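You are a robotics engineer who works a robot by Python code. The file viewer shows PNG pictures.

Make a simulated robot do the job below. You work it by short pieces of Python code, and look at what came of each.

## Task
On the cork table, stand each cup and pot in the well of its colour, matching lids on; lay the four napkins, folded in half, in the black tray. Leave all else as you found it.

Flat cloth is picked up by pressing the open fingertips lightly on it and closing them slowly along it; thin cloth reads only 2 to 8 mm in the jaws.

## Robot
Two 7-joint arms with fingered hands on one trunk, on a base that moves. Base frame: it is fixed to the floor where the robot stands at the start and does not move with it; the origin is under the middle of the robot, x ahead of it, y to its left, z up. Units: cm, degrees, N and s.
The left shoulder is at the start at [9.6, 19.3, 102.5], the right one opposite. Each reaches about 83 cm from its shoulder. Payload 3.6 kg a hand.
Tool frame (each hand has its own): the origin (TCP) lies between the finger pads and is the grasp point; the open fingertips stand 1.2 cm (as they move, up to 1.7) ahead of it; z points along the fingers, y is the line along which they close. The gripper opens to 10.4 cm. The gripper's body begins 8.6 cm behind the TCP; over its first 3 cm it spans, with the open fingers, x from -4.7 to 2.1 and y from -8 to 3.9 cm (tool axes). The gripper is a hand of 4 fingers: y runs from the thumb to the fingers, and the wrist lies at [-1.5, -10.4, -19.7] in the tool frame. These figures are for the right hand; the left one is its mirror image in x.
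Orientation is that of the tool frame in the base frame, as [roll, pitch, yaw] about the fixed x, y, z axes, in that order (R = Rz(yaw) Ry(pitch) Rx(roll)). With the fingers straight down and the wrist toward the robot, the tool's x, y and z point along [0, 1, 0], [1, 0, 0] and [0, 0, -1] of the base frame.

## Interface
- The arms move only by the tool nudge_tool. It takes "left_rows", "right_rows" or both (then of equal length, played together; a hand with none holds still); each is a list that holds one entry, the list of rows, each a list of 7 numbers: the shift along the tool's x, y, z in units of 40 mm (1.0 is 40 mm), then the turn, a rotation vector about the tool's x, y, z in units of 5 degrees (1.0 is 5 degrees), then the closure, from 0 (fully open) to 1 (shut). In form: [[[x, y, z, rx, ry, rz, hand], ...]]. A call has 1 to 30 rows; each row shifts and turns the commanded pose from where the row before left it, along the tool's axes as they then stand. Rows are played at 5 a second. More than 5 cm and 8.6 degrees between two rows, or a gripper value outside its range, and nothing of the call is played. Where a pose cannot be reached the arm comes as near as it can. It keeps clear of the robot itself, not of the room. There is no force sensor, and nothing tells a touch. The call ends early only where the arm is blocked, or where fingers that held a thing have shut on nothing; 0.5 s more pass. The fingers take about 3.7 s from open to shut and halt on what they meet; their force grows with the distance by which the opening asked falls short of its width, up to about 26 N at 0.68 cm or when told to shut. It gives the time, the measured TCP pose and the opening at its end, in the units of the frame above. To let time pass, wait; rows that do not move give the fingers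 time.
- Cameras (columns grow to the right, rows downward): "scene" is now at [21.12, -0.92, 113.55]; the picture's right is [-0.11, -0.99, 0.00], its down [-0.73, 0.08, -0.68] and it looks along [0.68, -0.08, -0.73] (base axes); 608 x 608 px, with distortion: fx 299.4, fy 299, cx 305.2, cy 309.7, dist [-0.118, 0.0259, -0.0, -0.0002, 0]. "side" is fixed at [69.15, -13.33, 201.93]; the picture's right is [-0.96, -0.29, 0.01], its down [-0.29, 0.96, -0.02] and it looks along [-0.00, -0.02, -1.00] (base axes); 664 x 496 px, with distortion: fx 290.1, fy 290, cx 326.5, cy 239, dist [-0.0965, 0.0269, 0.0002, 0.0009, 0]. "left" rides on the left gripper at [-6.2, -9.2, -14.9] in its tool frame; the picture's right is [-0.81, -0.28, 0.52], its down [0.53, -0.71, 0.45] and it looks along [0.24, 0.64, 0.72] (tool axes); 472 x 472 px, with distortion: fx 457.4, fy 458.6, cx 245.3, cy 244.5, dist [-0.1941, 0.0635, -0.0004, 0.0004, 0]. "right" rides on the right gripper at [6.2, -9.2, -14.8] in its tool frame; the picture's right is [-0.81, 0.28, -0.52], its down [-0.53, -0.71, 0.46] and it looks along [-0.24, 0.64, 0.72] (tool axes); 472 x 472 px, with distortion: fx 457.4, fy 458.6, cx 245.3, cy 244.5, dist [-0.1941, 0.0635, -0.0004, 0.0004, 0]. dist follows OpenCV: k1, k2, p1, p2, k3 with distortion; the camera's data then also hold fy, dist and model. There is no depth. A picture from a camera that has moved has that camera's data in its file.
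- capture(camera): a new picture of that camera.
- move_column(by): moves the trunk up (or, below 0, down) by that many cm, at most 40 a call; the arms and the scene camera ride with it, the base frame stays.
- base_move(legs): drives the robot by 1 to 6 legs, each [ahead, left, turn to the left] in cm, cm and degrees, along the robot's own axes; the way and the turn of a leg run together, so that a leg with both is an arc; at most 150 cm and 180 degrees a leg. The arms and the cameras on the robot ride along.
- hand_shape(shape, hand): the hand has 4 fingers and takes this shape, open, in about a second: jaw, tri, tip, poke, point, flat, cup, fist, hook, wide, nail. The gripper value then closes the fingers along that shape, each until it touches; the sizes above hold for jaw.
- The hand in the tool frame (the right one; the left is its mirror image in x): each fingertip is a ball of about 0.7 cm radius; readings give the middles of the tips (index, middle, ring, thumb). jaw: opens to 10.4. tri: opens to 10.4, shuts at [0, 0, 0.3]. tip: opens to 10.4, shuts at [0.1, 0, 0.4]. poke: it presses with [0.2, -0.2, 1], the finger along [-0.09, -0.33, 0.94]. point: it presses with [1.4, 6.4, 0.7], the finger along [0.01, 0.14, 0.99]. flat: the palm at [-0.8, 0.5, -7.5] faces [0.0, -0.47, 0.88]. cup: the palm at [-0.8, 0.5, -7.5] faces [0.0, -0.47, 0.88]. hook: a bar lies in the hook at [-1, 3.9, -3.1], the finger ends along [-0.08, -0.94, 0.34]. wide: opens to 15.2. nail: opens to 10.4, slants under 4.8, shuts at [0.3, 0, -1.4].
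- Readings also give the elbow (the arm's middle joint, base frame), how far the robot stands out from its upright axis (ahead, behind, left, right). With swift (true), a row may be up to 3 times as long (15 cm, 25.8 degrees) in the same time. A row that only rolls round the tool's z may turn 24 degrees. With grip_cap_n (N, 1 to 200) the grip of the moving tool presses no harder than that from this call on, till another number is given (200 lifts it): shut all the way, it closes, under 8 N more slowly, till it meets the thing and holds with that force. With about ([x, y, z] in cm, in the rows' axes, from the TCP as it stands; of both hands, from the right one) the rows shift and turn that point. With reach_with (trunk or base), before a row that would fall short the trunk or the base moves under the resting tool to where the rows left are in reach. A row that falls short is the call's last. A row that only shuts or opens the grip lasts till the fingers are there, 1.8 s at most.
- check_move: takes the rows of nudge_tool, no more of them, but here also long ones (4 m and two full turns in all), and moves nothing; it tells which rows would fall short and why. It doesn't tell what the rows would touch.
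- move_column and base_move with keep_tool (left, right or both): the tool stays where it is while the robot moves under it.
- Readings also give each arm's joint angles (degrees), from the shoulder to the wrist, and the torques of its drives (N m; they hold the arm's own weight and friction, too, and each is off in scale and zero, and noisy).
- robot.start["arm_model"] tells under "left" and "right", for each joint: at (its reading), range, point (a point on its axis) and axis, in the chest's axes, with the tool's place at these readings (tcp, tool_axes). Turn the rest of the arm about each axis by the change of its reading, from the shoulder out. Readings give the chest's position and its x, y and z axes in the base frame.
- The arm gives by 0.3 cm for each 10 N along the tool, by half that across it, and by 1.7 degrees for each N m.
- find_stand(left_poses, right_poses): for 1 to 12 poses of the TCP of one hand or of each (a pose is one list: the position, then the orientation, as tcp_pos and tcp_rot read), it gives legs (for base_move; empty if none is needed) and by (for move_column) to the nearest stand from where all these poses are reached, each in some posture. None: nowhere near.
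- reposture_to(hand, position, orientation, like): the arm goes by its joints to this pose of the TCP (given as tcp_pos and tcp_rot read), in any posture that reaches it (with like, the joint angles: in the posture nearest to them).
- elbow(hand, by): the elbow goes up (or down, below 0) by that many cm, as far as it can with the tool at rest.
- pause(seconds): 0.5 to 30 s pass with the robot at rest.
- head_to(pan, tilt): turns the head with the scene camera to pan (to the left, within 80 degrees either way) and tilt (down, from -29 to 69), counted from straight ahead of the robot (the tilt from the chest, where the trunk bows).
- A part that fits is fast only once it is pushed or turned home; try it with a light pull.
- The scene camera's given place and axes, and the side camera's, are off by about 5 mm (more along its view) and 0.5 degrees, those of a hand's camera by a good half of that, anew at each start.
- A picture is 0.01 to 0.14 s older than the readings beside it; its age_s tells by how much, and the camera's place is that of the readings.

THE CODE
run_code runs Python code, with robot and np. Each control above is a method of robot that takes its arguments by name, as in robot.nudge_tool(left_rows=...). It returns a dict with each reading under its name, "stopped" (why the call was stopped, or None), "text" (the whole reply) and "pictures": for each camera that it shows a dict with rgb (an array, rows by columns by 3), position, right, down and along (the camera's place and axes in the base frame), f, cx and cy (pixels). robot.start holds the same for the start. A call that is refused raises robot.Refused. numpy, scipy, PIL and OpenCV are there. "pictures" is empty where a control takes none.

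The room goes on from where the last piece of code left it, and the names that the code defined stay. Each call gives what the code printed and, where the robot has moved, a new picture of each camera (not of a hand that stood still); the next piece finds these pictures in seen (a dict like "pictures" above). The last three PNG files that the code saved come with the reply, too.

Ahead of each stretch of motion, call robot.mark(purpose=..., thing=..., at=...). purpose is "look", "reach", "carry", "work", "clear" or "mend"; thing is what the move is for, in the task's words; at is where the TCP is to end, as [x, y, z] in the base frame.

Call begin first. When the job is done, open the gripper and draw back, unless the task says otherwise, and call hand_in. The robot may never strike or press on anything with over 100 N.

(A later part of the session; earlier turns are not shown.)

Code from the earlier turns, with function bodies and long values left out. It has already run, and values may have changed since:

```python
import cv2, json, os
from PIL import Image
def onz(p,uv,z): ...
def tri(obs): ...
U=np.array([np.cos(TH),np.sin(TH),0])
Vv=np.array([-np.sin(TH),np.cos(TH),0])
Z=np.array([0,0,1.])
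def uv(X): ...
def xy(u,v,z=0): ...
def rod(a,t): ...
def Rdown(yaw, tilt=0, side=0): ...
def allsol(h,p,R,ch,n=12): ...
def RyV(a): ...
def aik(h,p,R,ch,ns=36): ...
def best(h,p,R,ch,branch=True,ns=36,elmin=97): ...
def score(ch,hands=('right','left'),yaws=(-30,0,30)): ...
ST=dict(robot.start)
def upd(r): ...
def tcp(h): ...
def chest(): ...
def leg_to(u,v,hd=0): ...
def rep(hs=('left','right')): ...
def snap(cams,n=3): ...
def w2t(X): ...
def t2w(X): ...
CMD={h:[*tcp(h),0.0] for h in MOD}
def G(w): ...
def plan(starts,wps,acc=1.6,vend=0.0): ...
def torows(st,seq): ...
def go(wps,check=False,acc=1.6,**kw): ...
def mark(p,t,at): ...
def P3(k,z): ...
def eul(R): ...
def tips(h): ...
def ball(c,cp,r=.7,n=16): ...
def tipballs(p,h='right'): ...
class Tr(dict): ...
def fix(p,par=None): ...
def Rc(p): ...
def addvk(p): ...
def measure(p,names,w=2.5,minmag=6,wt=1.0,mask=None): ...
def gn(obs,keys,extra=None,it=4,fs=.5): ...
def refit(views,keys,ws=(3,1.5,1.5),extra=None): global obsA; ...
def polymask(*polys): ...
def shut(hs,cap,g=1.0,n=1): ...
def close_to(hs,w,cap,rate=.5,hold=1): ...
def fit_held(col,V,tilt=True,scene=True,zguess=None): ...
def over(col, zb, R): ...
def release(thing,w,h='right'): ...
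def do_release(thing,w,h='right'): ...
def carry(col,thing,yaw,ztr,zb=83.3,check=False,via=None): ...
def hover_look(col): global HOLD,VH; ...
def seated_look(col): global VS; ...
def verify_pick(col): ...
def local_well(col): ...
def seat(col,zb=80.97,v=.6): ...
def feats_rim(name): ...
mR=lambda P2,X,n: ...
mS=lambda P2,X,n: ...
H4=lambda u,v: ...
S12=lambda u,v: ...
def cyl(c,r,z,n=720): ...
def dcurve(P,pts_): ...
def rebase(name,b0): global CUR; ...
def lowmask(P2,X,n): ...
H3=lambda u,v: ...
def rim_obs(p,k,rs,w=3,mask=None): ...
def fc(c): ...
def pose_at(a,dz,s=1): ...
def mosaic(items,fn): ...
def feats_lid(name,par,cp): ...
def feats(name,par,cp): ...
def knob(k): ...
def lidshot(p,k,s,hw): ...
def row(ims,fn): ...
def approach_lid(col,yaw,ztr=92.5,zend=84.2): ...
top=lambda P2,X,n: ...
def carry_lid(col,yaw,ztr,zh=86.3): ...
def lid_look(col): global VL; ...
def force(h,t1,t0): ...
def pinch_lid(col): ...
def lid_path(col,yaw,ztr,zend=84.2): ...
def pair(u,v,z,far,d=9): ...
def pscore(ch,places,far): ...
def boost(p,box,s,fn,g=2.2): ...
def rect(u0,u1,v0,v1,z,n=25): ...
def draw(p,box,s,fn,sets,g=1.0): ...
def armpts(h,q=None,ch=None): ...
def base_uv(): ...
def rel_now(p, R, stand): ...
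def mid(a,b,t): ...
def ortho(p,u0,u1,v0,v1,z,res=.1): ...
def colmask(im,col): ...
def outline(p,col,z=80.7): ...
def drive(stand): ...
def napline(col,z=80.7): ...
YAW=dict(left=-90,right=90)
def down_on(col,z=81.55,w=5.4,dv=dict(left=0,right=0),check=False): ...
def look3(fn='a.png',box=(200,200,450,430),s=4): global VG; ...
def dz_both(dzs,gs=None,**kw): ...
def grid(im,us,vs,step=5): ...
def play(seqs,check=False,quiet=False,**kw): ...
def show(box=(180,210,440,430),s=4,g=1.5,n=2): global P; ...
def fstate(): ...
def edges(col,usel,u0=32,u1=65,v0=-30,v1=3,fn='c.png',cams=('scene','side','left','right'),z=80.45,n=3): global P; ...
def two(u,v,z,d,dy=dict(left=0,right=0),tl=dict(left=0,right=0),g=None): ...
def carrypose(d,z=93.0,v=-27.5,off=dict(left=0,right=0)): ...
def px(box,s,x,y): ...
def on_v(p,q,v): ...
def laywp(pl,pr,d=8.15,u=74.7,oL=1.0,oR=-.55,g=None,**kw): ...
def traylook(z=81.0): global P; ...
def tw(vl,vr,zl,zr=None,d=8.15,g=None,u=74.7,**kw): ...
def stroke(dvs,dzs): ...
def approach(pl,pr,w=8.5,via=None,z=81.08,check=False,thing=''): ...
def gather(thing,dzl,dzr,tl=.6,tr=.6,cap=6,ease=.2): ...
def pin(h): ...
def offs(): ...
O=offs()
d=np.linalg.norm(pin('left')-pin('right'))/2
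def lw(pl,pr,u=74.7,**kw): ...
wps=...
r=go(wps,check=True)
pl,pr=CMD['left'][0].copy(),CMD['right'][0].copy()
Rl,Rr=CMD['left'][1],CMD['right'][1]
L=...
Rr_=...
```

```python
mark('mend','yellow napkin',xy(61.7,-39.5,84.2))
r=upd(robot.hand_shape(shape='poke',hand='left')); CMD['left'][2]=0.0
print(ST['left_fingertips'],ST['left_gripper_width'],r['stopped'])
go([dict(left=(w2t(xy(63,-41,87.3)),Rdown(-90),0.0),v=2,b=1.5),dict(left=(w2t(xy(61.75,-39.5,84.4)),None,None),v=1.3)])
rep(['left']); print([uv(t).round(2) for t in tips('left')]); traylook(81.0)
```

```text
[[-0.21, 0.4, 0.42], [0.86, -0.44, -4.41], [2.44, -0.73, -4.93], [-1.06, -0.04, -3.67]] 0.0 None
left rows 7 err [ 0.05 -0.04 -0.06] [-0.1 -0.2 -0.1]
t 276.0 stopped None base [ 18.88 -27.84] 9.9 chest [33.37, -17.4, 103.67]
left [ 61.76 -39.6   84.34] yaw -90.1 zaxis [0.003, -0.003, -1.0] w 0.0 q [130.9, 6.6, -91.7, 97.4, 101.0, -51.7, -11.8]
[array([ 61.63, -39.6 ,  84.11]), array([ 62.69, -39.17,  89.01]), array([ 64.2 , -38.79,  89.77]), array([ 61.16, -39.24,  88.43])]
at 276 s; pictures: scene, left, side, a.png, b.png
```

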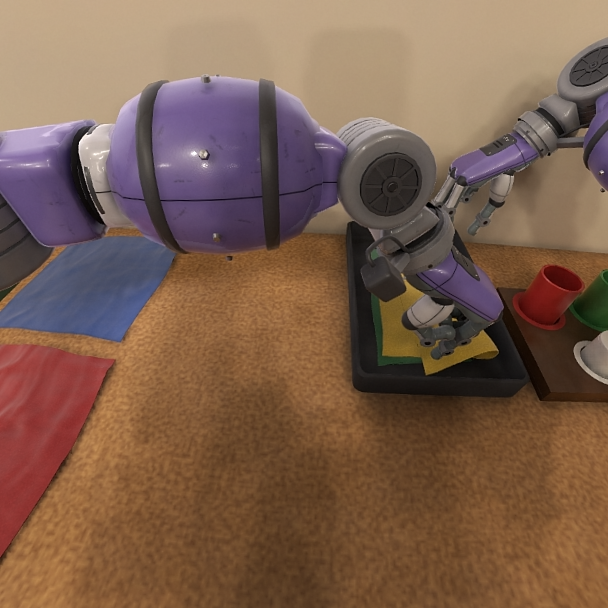

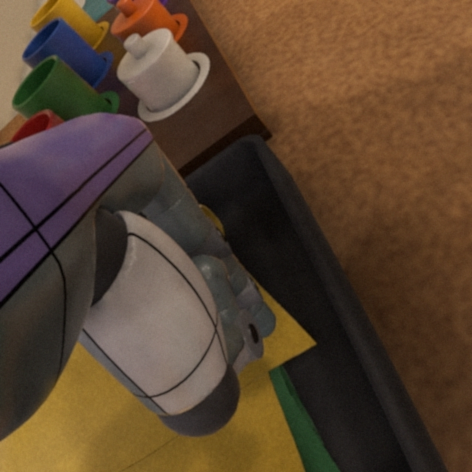

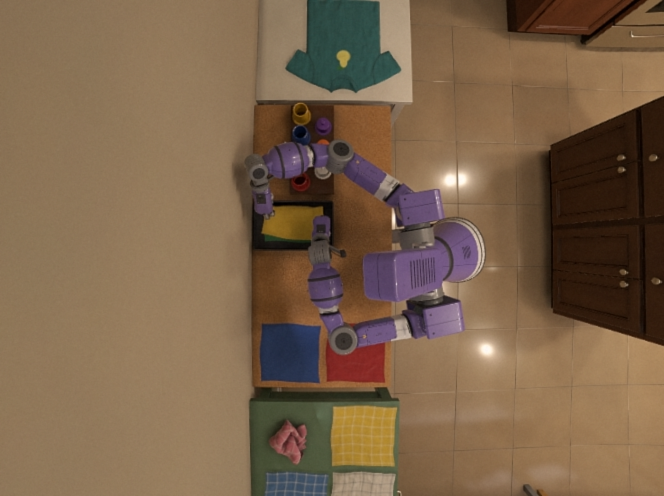

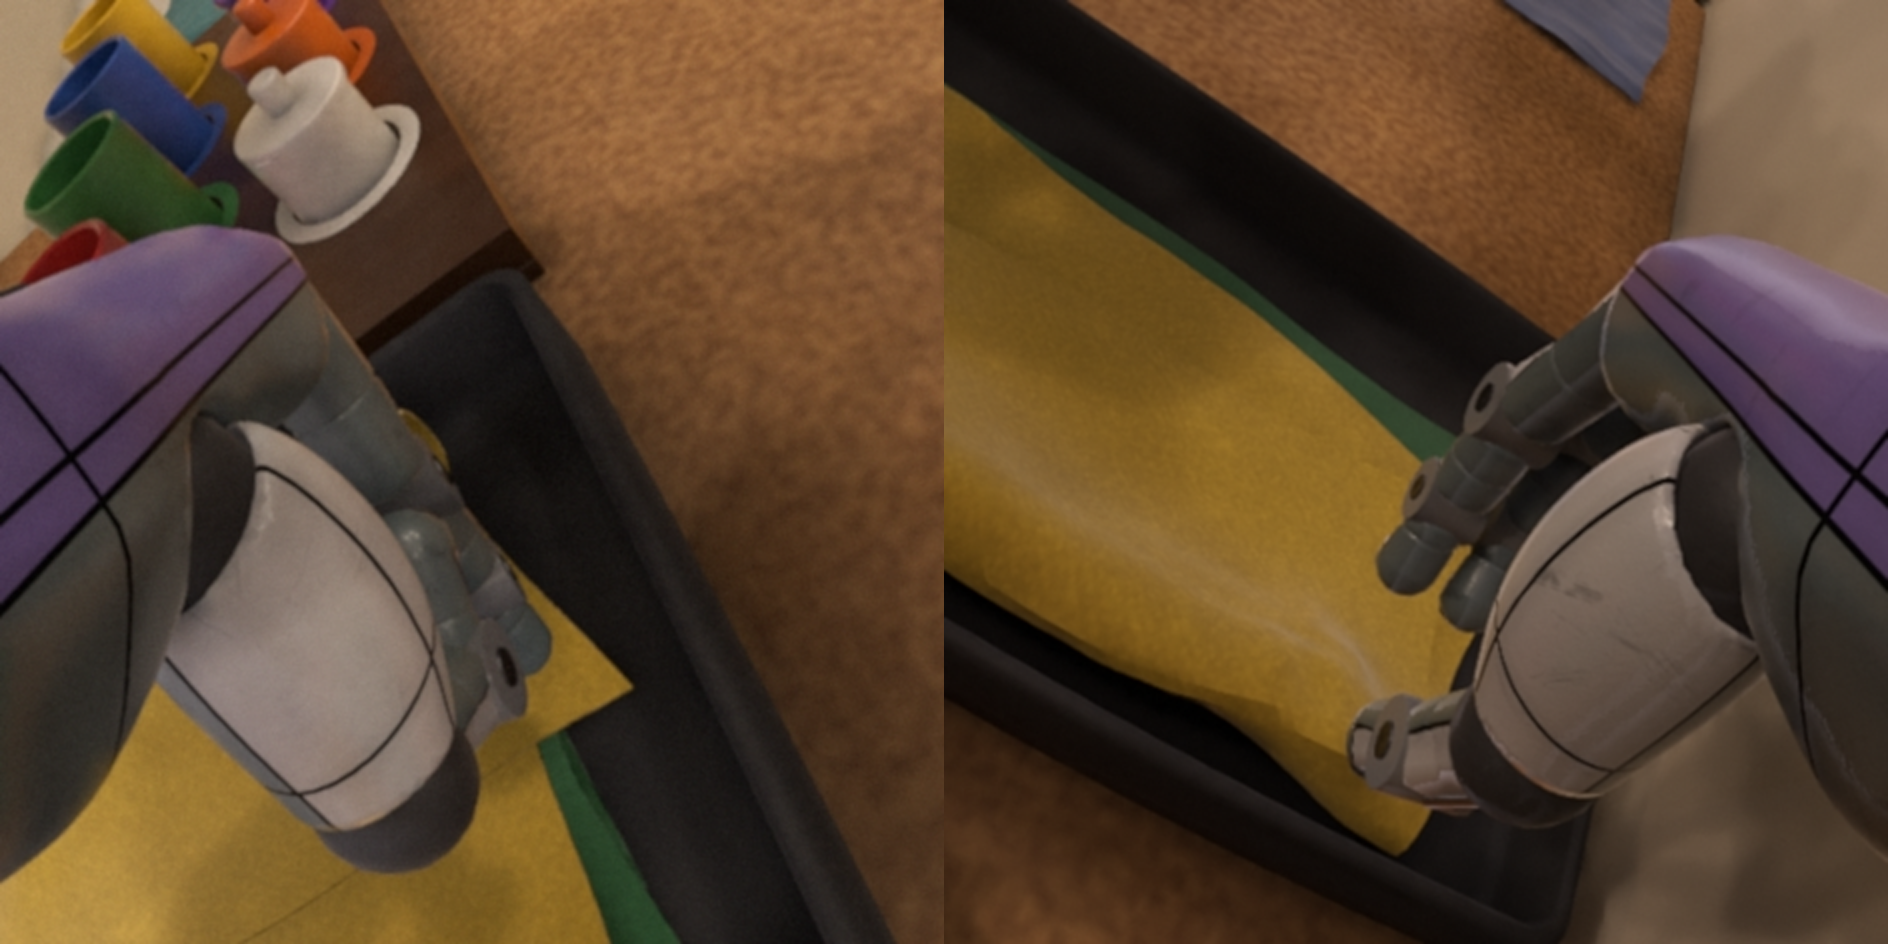

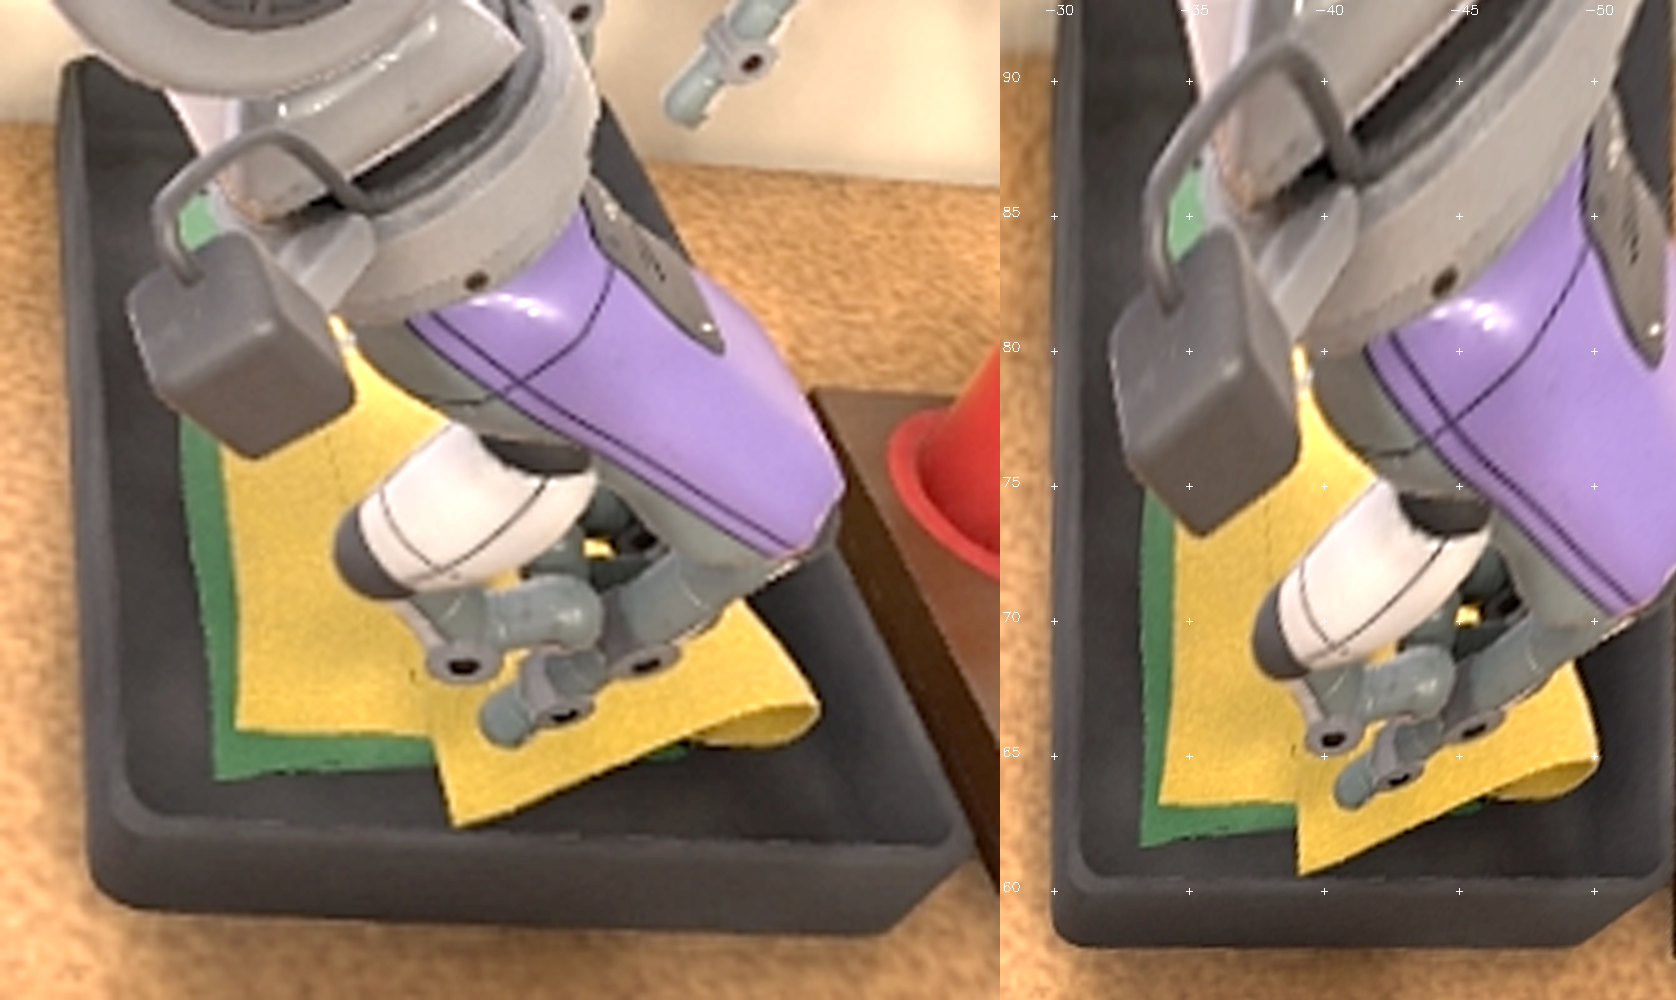

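```python
P=snap(['left','scene'],6); fs,fl=fix(P['scene']),fix(P['left'])
X=tri([(fl,(316.3,343.5)),(fs,px((335,210),5,455,828))]); print('L corner',uv(X[0]).round(2),X[1])
for nm,q in dict(gx=(282,366),gl=(339,470),Rx=(269.5,371),Rl=(305,470),Ledge=(260,285),tip=(261,321)).items():
    print(nm,[uv(np.ravel(onz(fl,q,z)))[:2].round(2).tolist() for z in (80.9,81.3)])
for nm,q in dict(gx=(442,764),gc=(215,779),Rx=(433,739),Rc=(236,728)).items():
    print(nm,[uv(np.ravel(onz(fs,px((335,210),5,*q),z)))[:2].round(2).tolist() for z in (80.9,81.3)])
draw(P['left'],(200,240,400,472),4,'a.png',[(tips('left')[:1],(255,0,0)),(np.array([xy(u,v,80.9) for u in (60,61,62,63) for v in range(-42,-33)]),(0,255,255))],2)
```

```text
L corner [ 60.66 -39.14  80.89] [array([0.2, 0.3]), array([ 0.1, -0. ])]
gx [[62.56, -39.02], [62.41, -38.82]]
gl [[61.84, -33.81], [61.71, -33.73]]
Rx [[63.22, -39.1], [63.06, -38.91]]
Rl [[63.2, -34.38], [63.04, -34.29]]
Ledge [[62.15, -43.56], [62.01, -43.26]]
tip [[62.77, -41.67], [62.62, -41.42]]
gx [[62.53, -39.14], [62.26, -38.97]]
gc [[61.76, -33.2], [61.5, -33.1]]
Rx [[63.3, -39.05], [63.02, -38.88]]
Rc [[63.35, -33.89], [63.07, -33.79]]
at 276 s; pictures: a.png
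```

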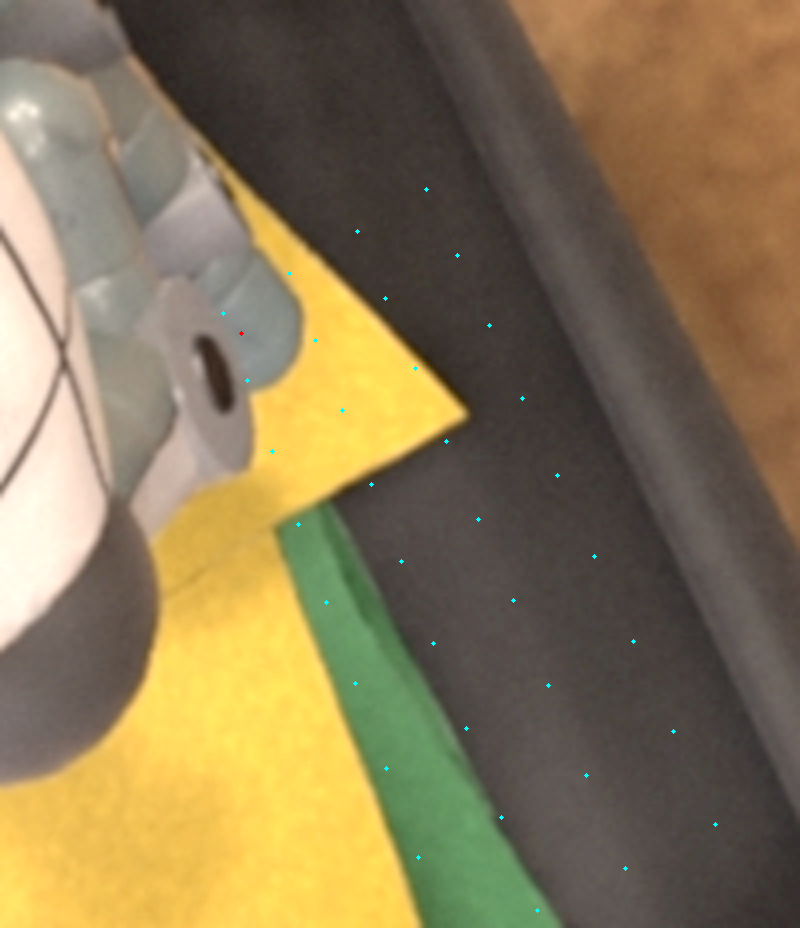

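```python
mark('mend','yellow napkin',xy(61.5,-34.8,81.6))
go([dict(left=(w2t(xy(61.42,-39.78,82.2)),None,None),v=1.0),dict(left=(w2t(xy(61.42,-39.78,81.6)),None,None),v=.25)])
e=tcp('left')[0][2]-CMD['left'][0][2]; print('give',e,ST['left_fingertips'][0],uv(tips('left')[0]).round(2))
dz=0 if e>.06 else -.1
p0=CMD['left'][0].copy()
play({'left':[(p0+dz*Z+v*Vv+.025*v*U,CMD['left'][1],0.0) for v in (0,.3,.8,1.4,2.0,2.6)]})
print(ST['left_fingertips'][0],uv(tips('left')[0]).round(2)); traylook(81.0)
```

```text
left rows 5 err [ 0.09 -0.06  0.1 ] [-0.1 -0.2 -0.1]
give 0.10000000000000853 [-0.1, 0.01, 0.28] [ 61.41 -39.85  81.42]
left rows 6 err [ 0.02 -0.06  0.1 ] [-0.2 -0.2 -0.1]
[-0.1, 0.01, 0.28] [ 61.4  -37.25  81.42]
at 279 s; pictures: scene, left, side, a.png, b.png
```

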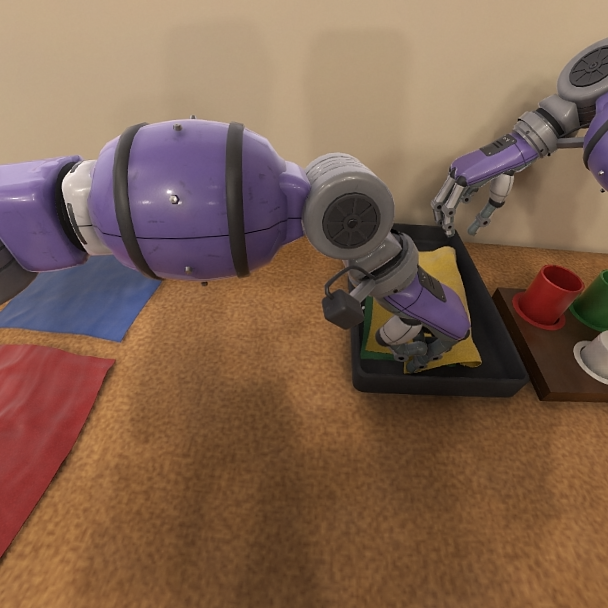

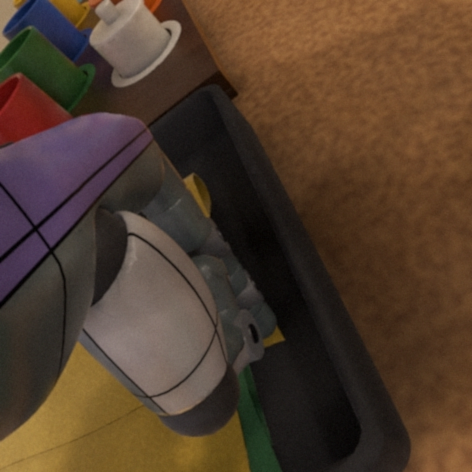

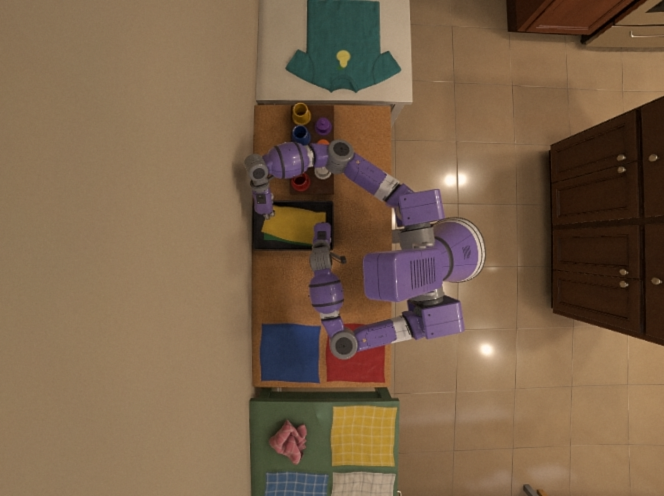

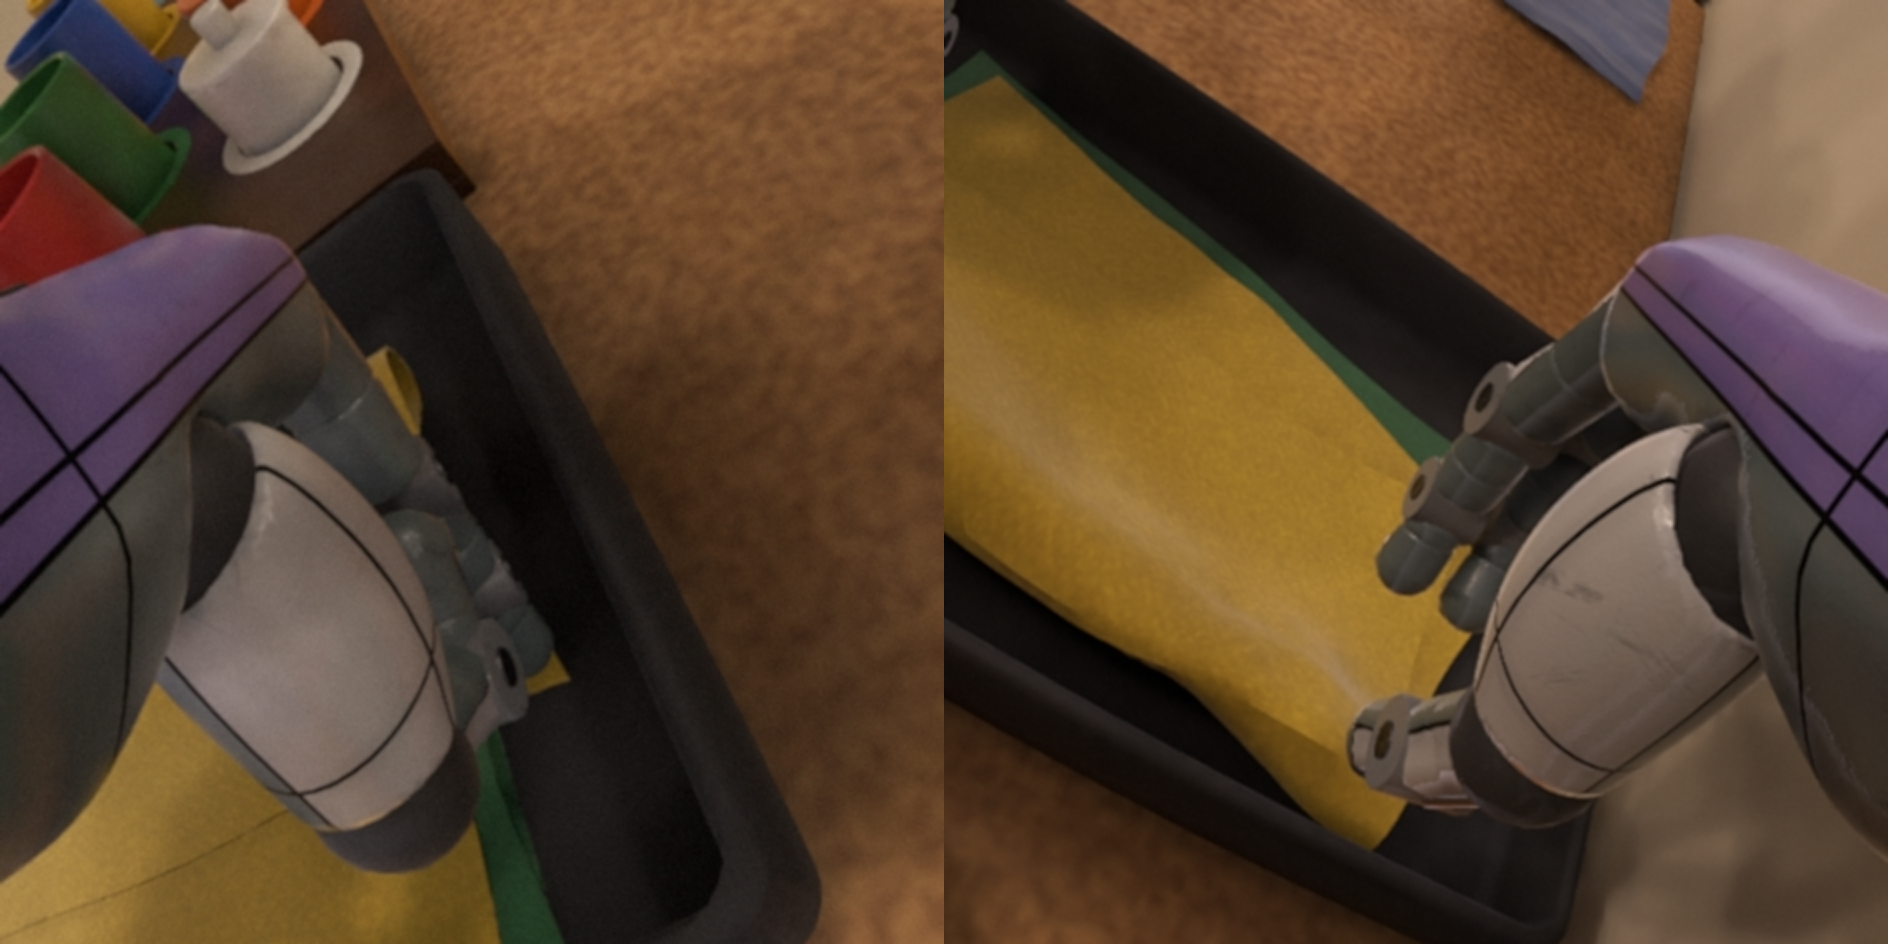

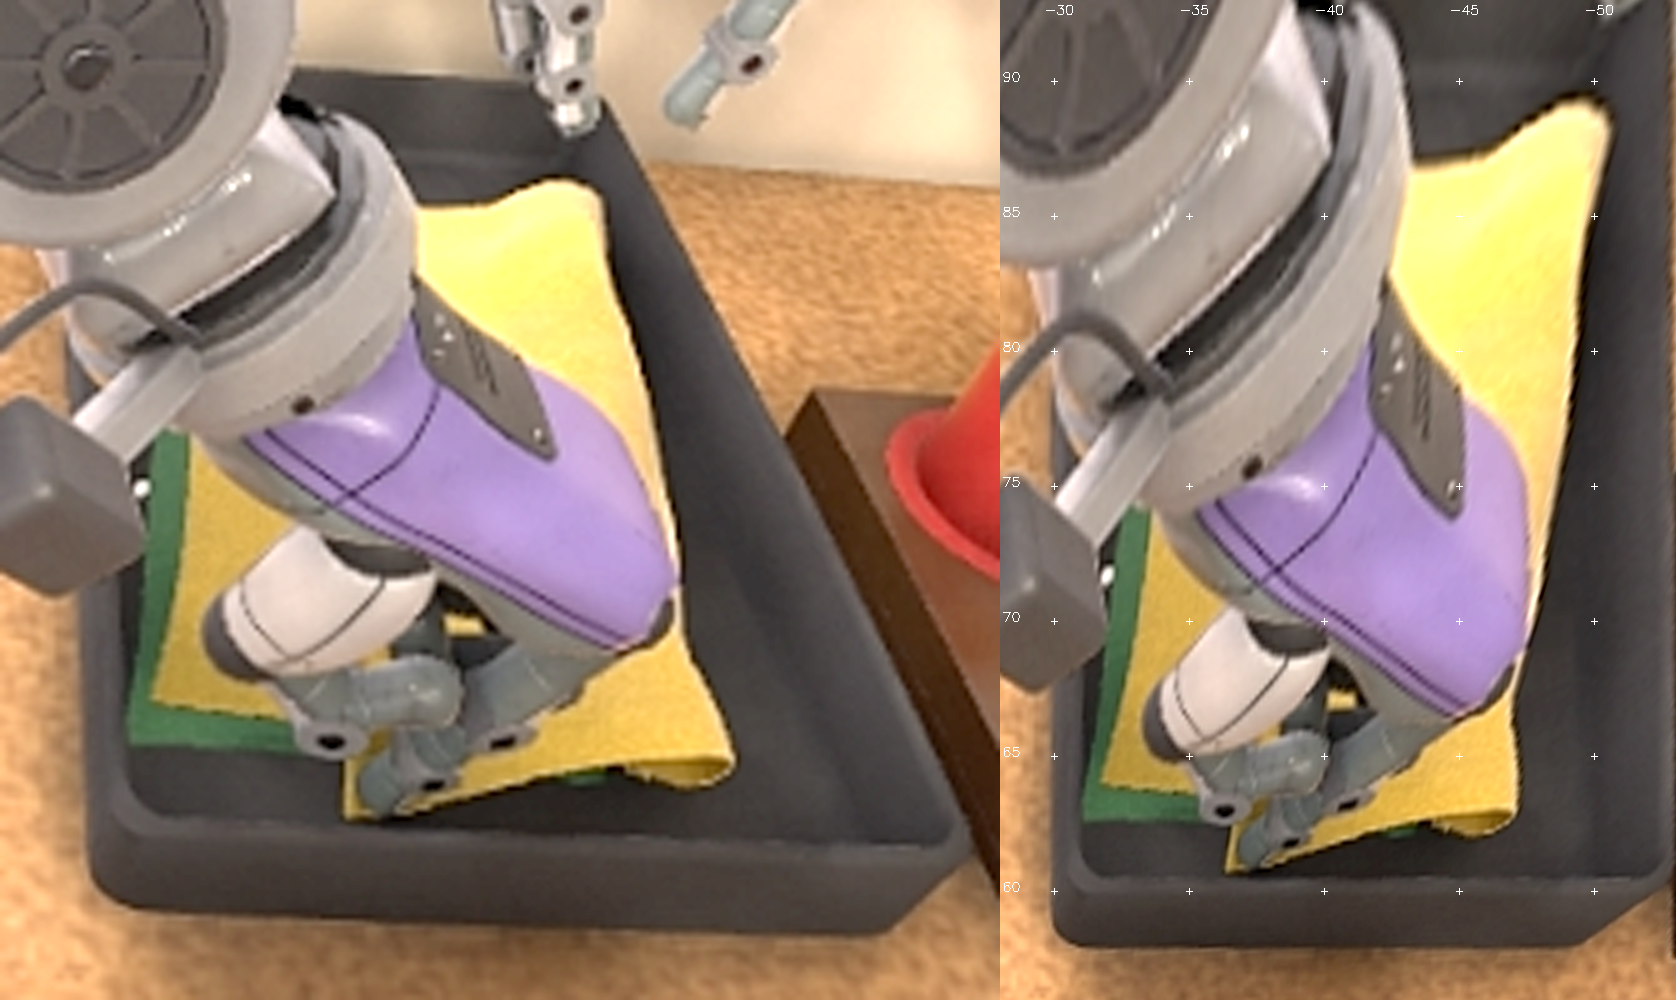

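```python
P=snap(['left','right','scene'],8); ims=[]
for c in ['left','right','scene']:
    im,us,vs=ortho(P[c],58,91,-52,-29,81.3,.04); g=im[...,0].astype(float); g=g-cv2.GaussianBlur(g,(0,0),6)
    a=np.clip(im*1.5+g[...,None]*14,0,255).astype(np.uint8); ims.append(grid(a,us,vs))
Image.fromarray(np.hstack(ims)).save('a.png')
```

```text
at 279 s; pictures: a.png
```

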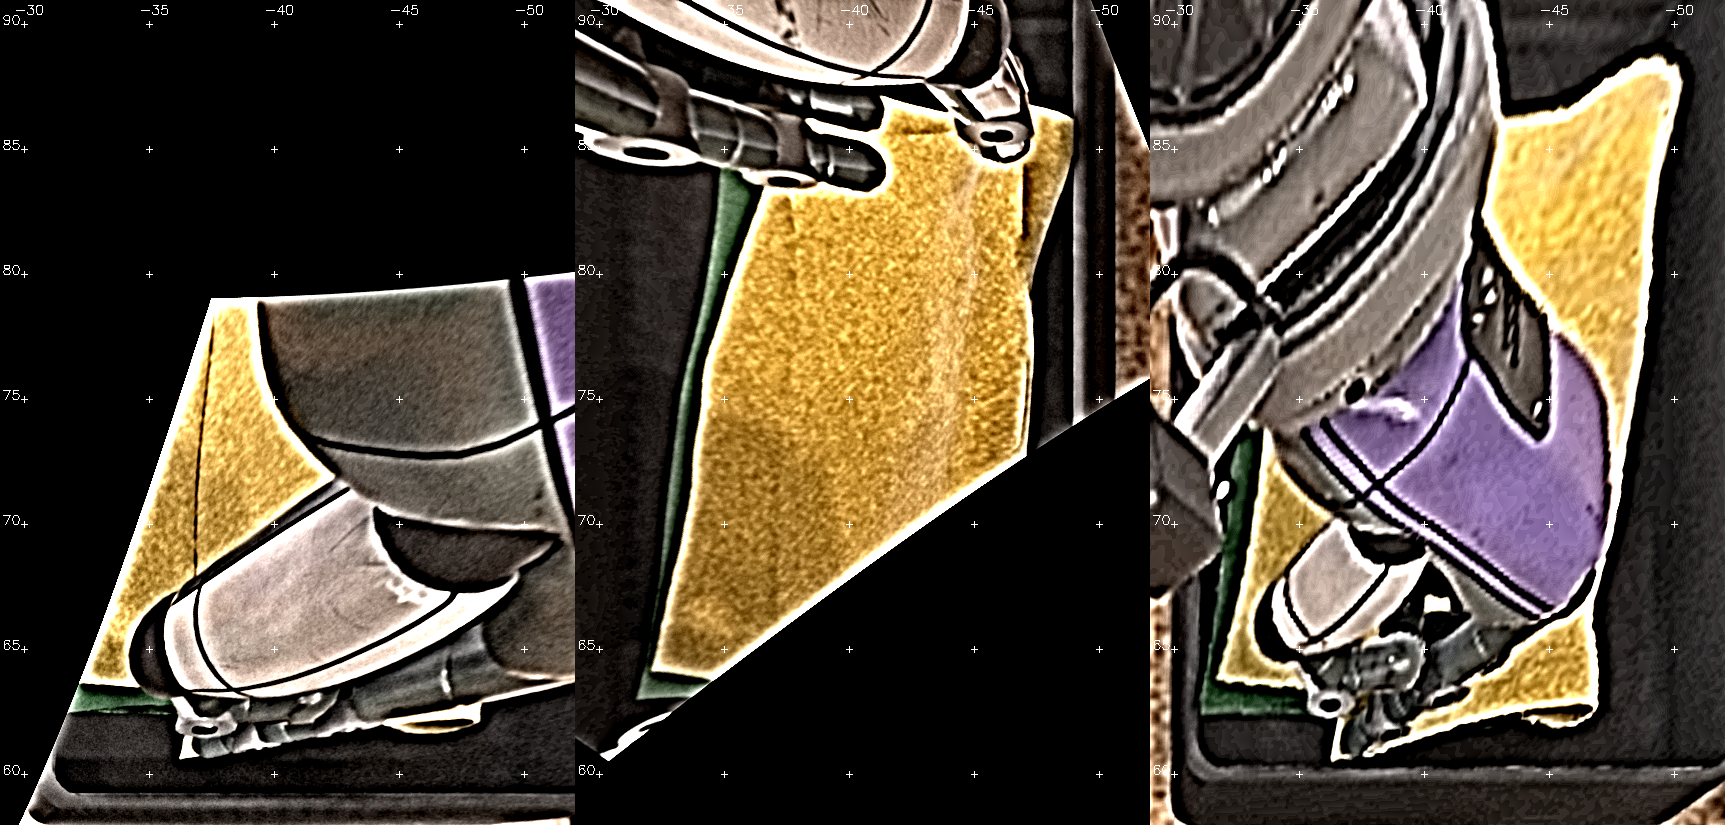

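```python
mark('mend','yellow napkin',xy(61.7,-35.6,81.6))
p0=CMD['left'][0].copy()
play({'left':[(p0+v*Vv+.2*v*U,CMD['left'][1],0.0) for v in (.3,.7,1.1,1.4,1.6)]})
print(uv(tips('left')[0]).round(2)); traylook(81.0)
```

```text
left rows 5 err [ 0.06 -0.07  0.02] [-0.2 -0.2 -0.1]
[ 61.59 -35.57  81.32]
at 280 s; pictures: scene, left, side, a.png, b.png
```

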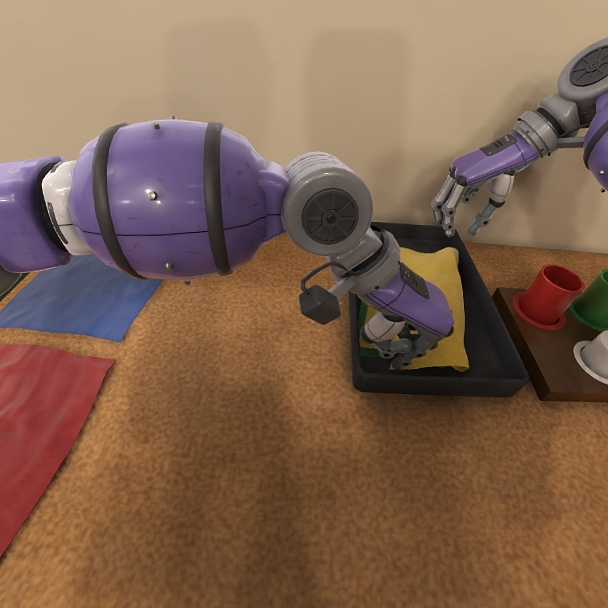

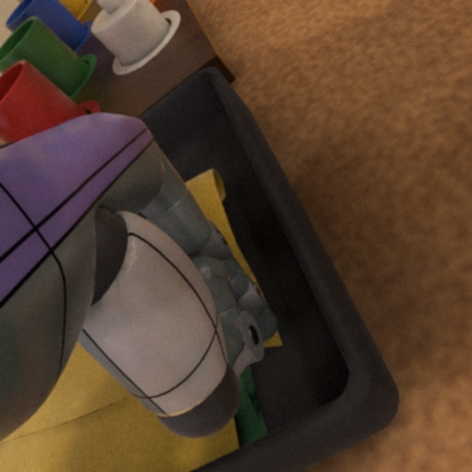

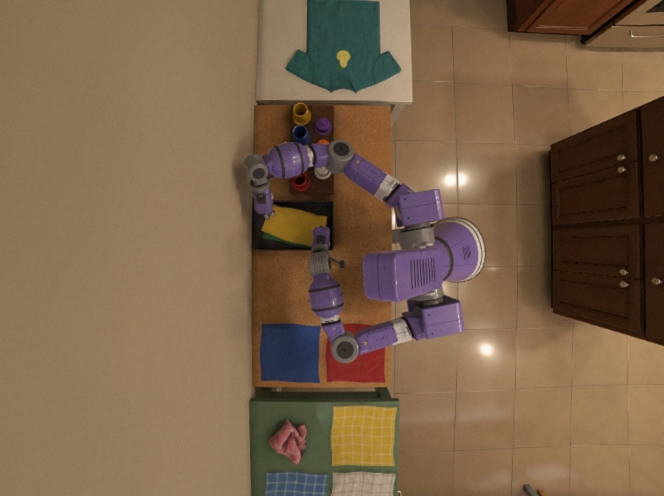

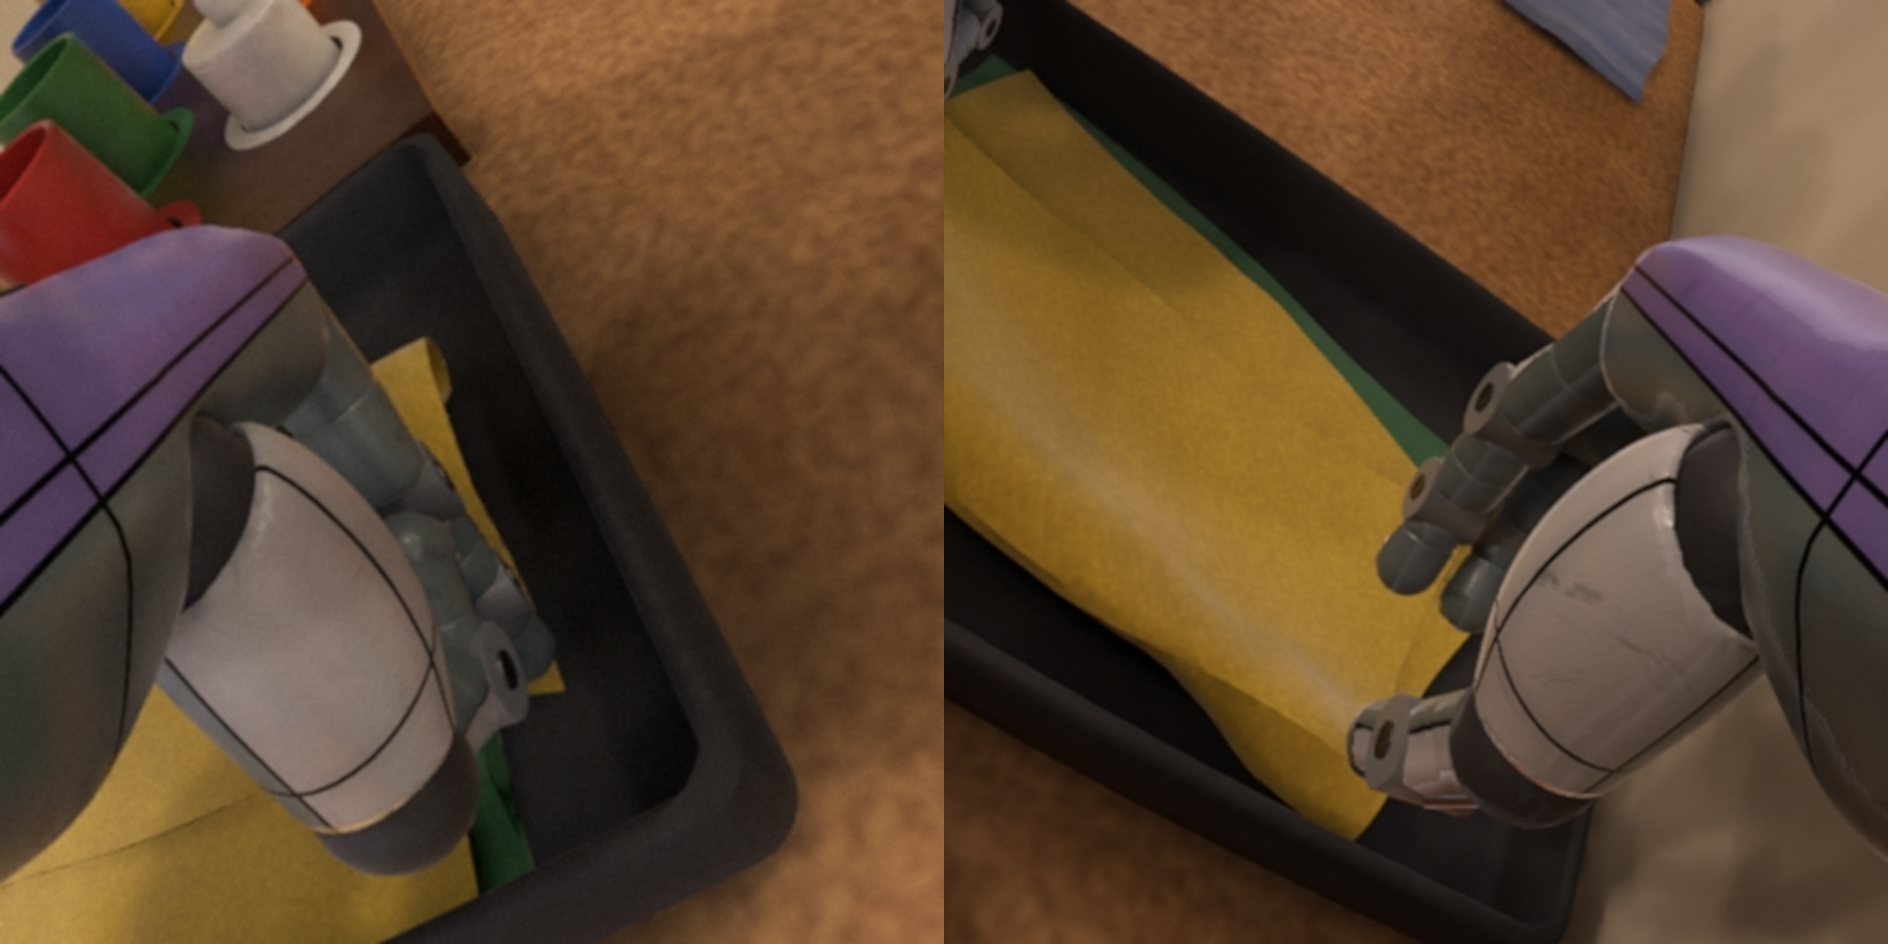

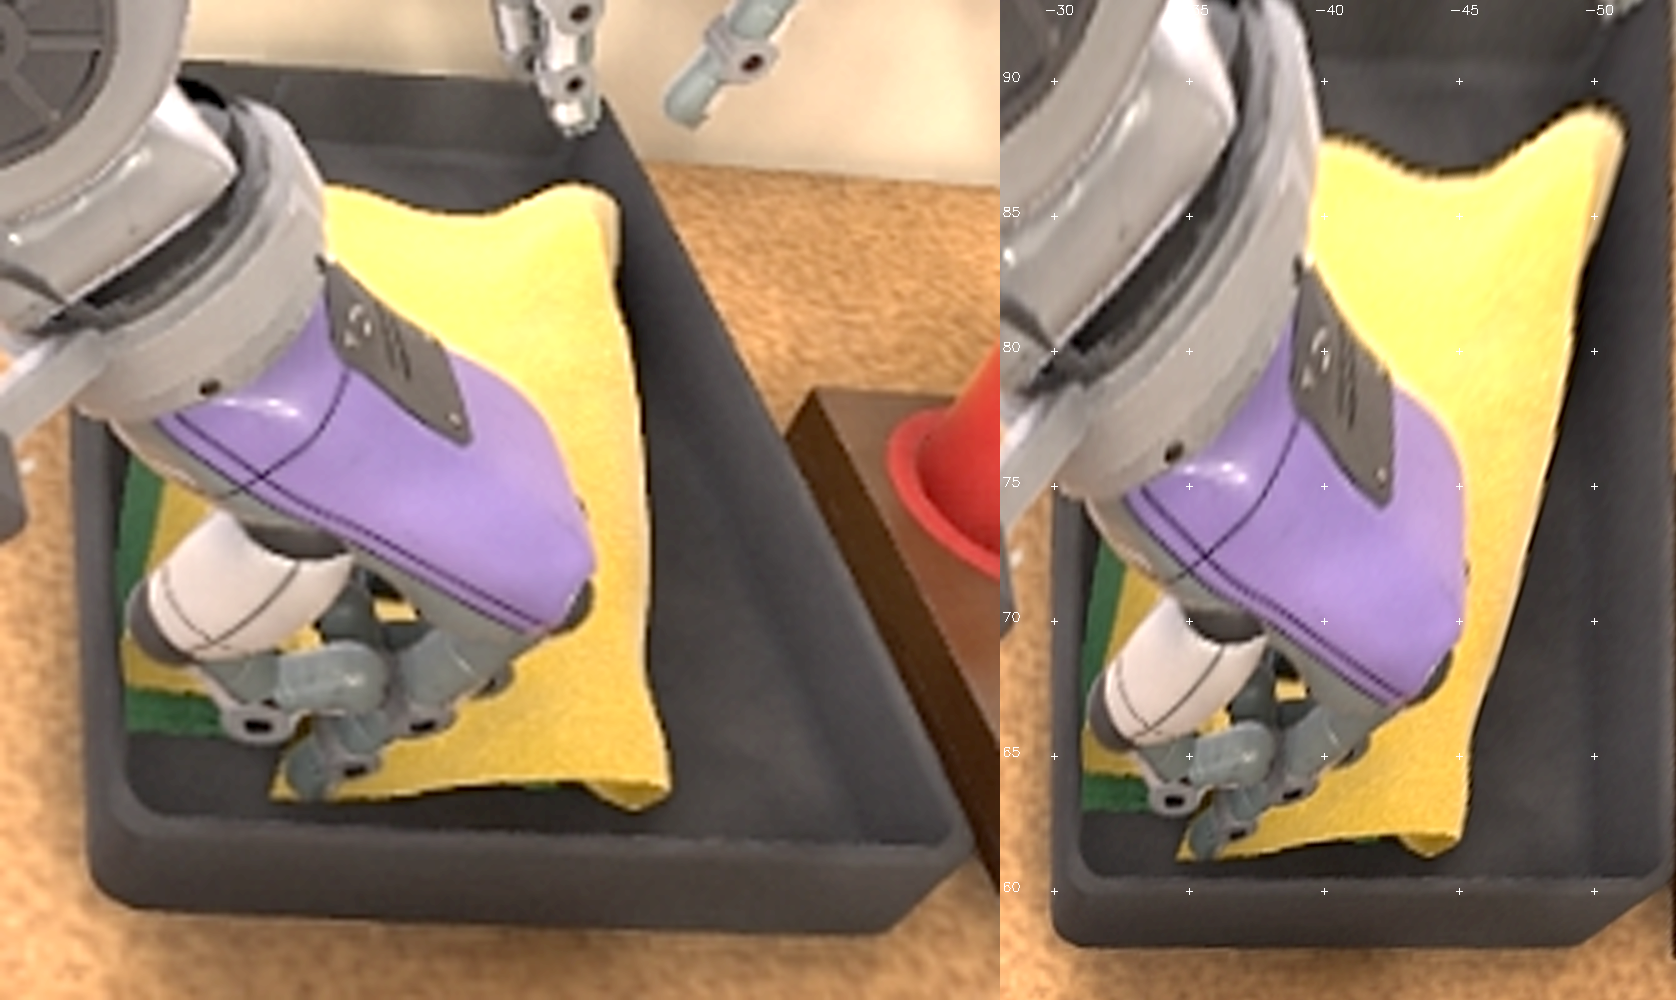

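```python
P=snap(['left','right','scene','side'],8); ims=[]
for c in ['left','right','side']:
    im,us,vs=ortho(P[c],58,91,-52,-29,81.3,.04); g=im[...,0].astype(float); g=g-cv2.GaussianBlur(g,(0,0),6)
    a=np.clip(im*1.5+g[...,None]*(9 if c!='side' else 0),0,255).astype(np.uint8); ims.append(grid(a,us,vs,2.5) if False else grid(a,us,vs))
Image.fromarray(np.hstack(ims)).save('a.png')
boost(P['left'],(180,300,420,472),5,'b.png',2.2)
```

```text
at 280 s; pictures: a.png, b.png
```

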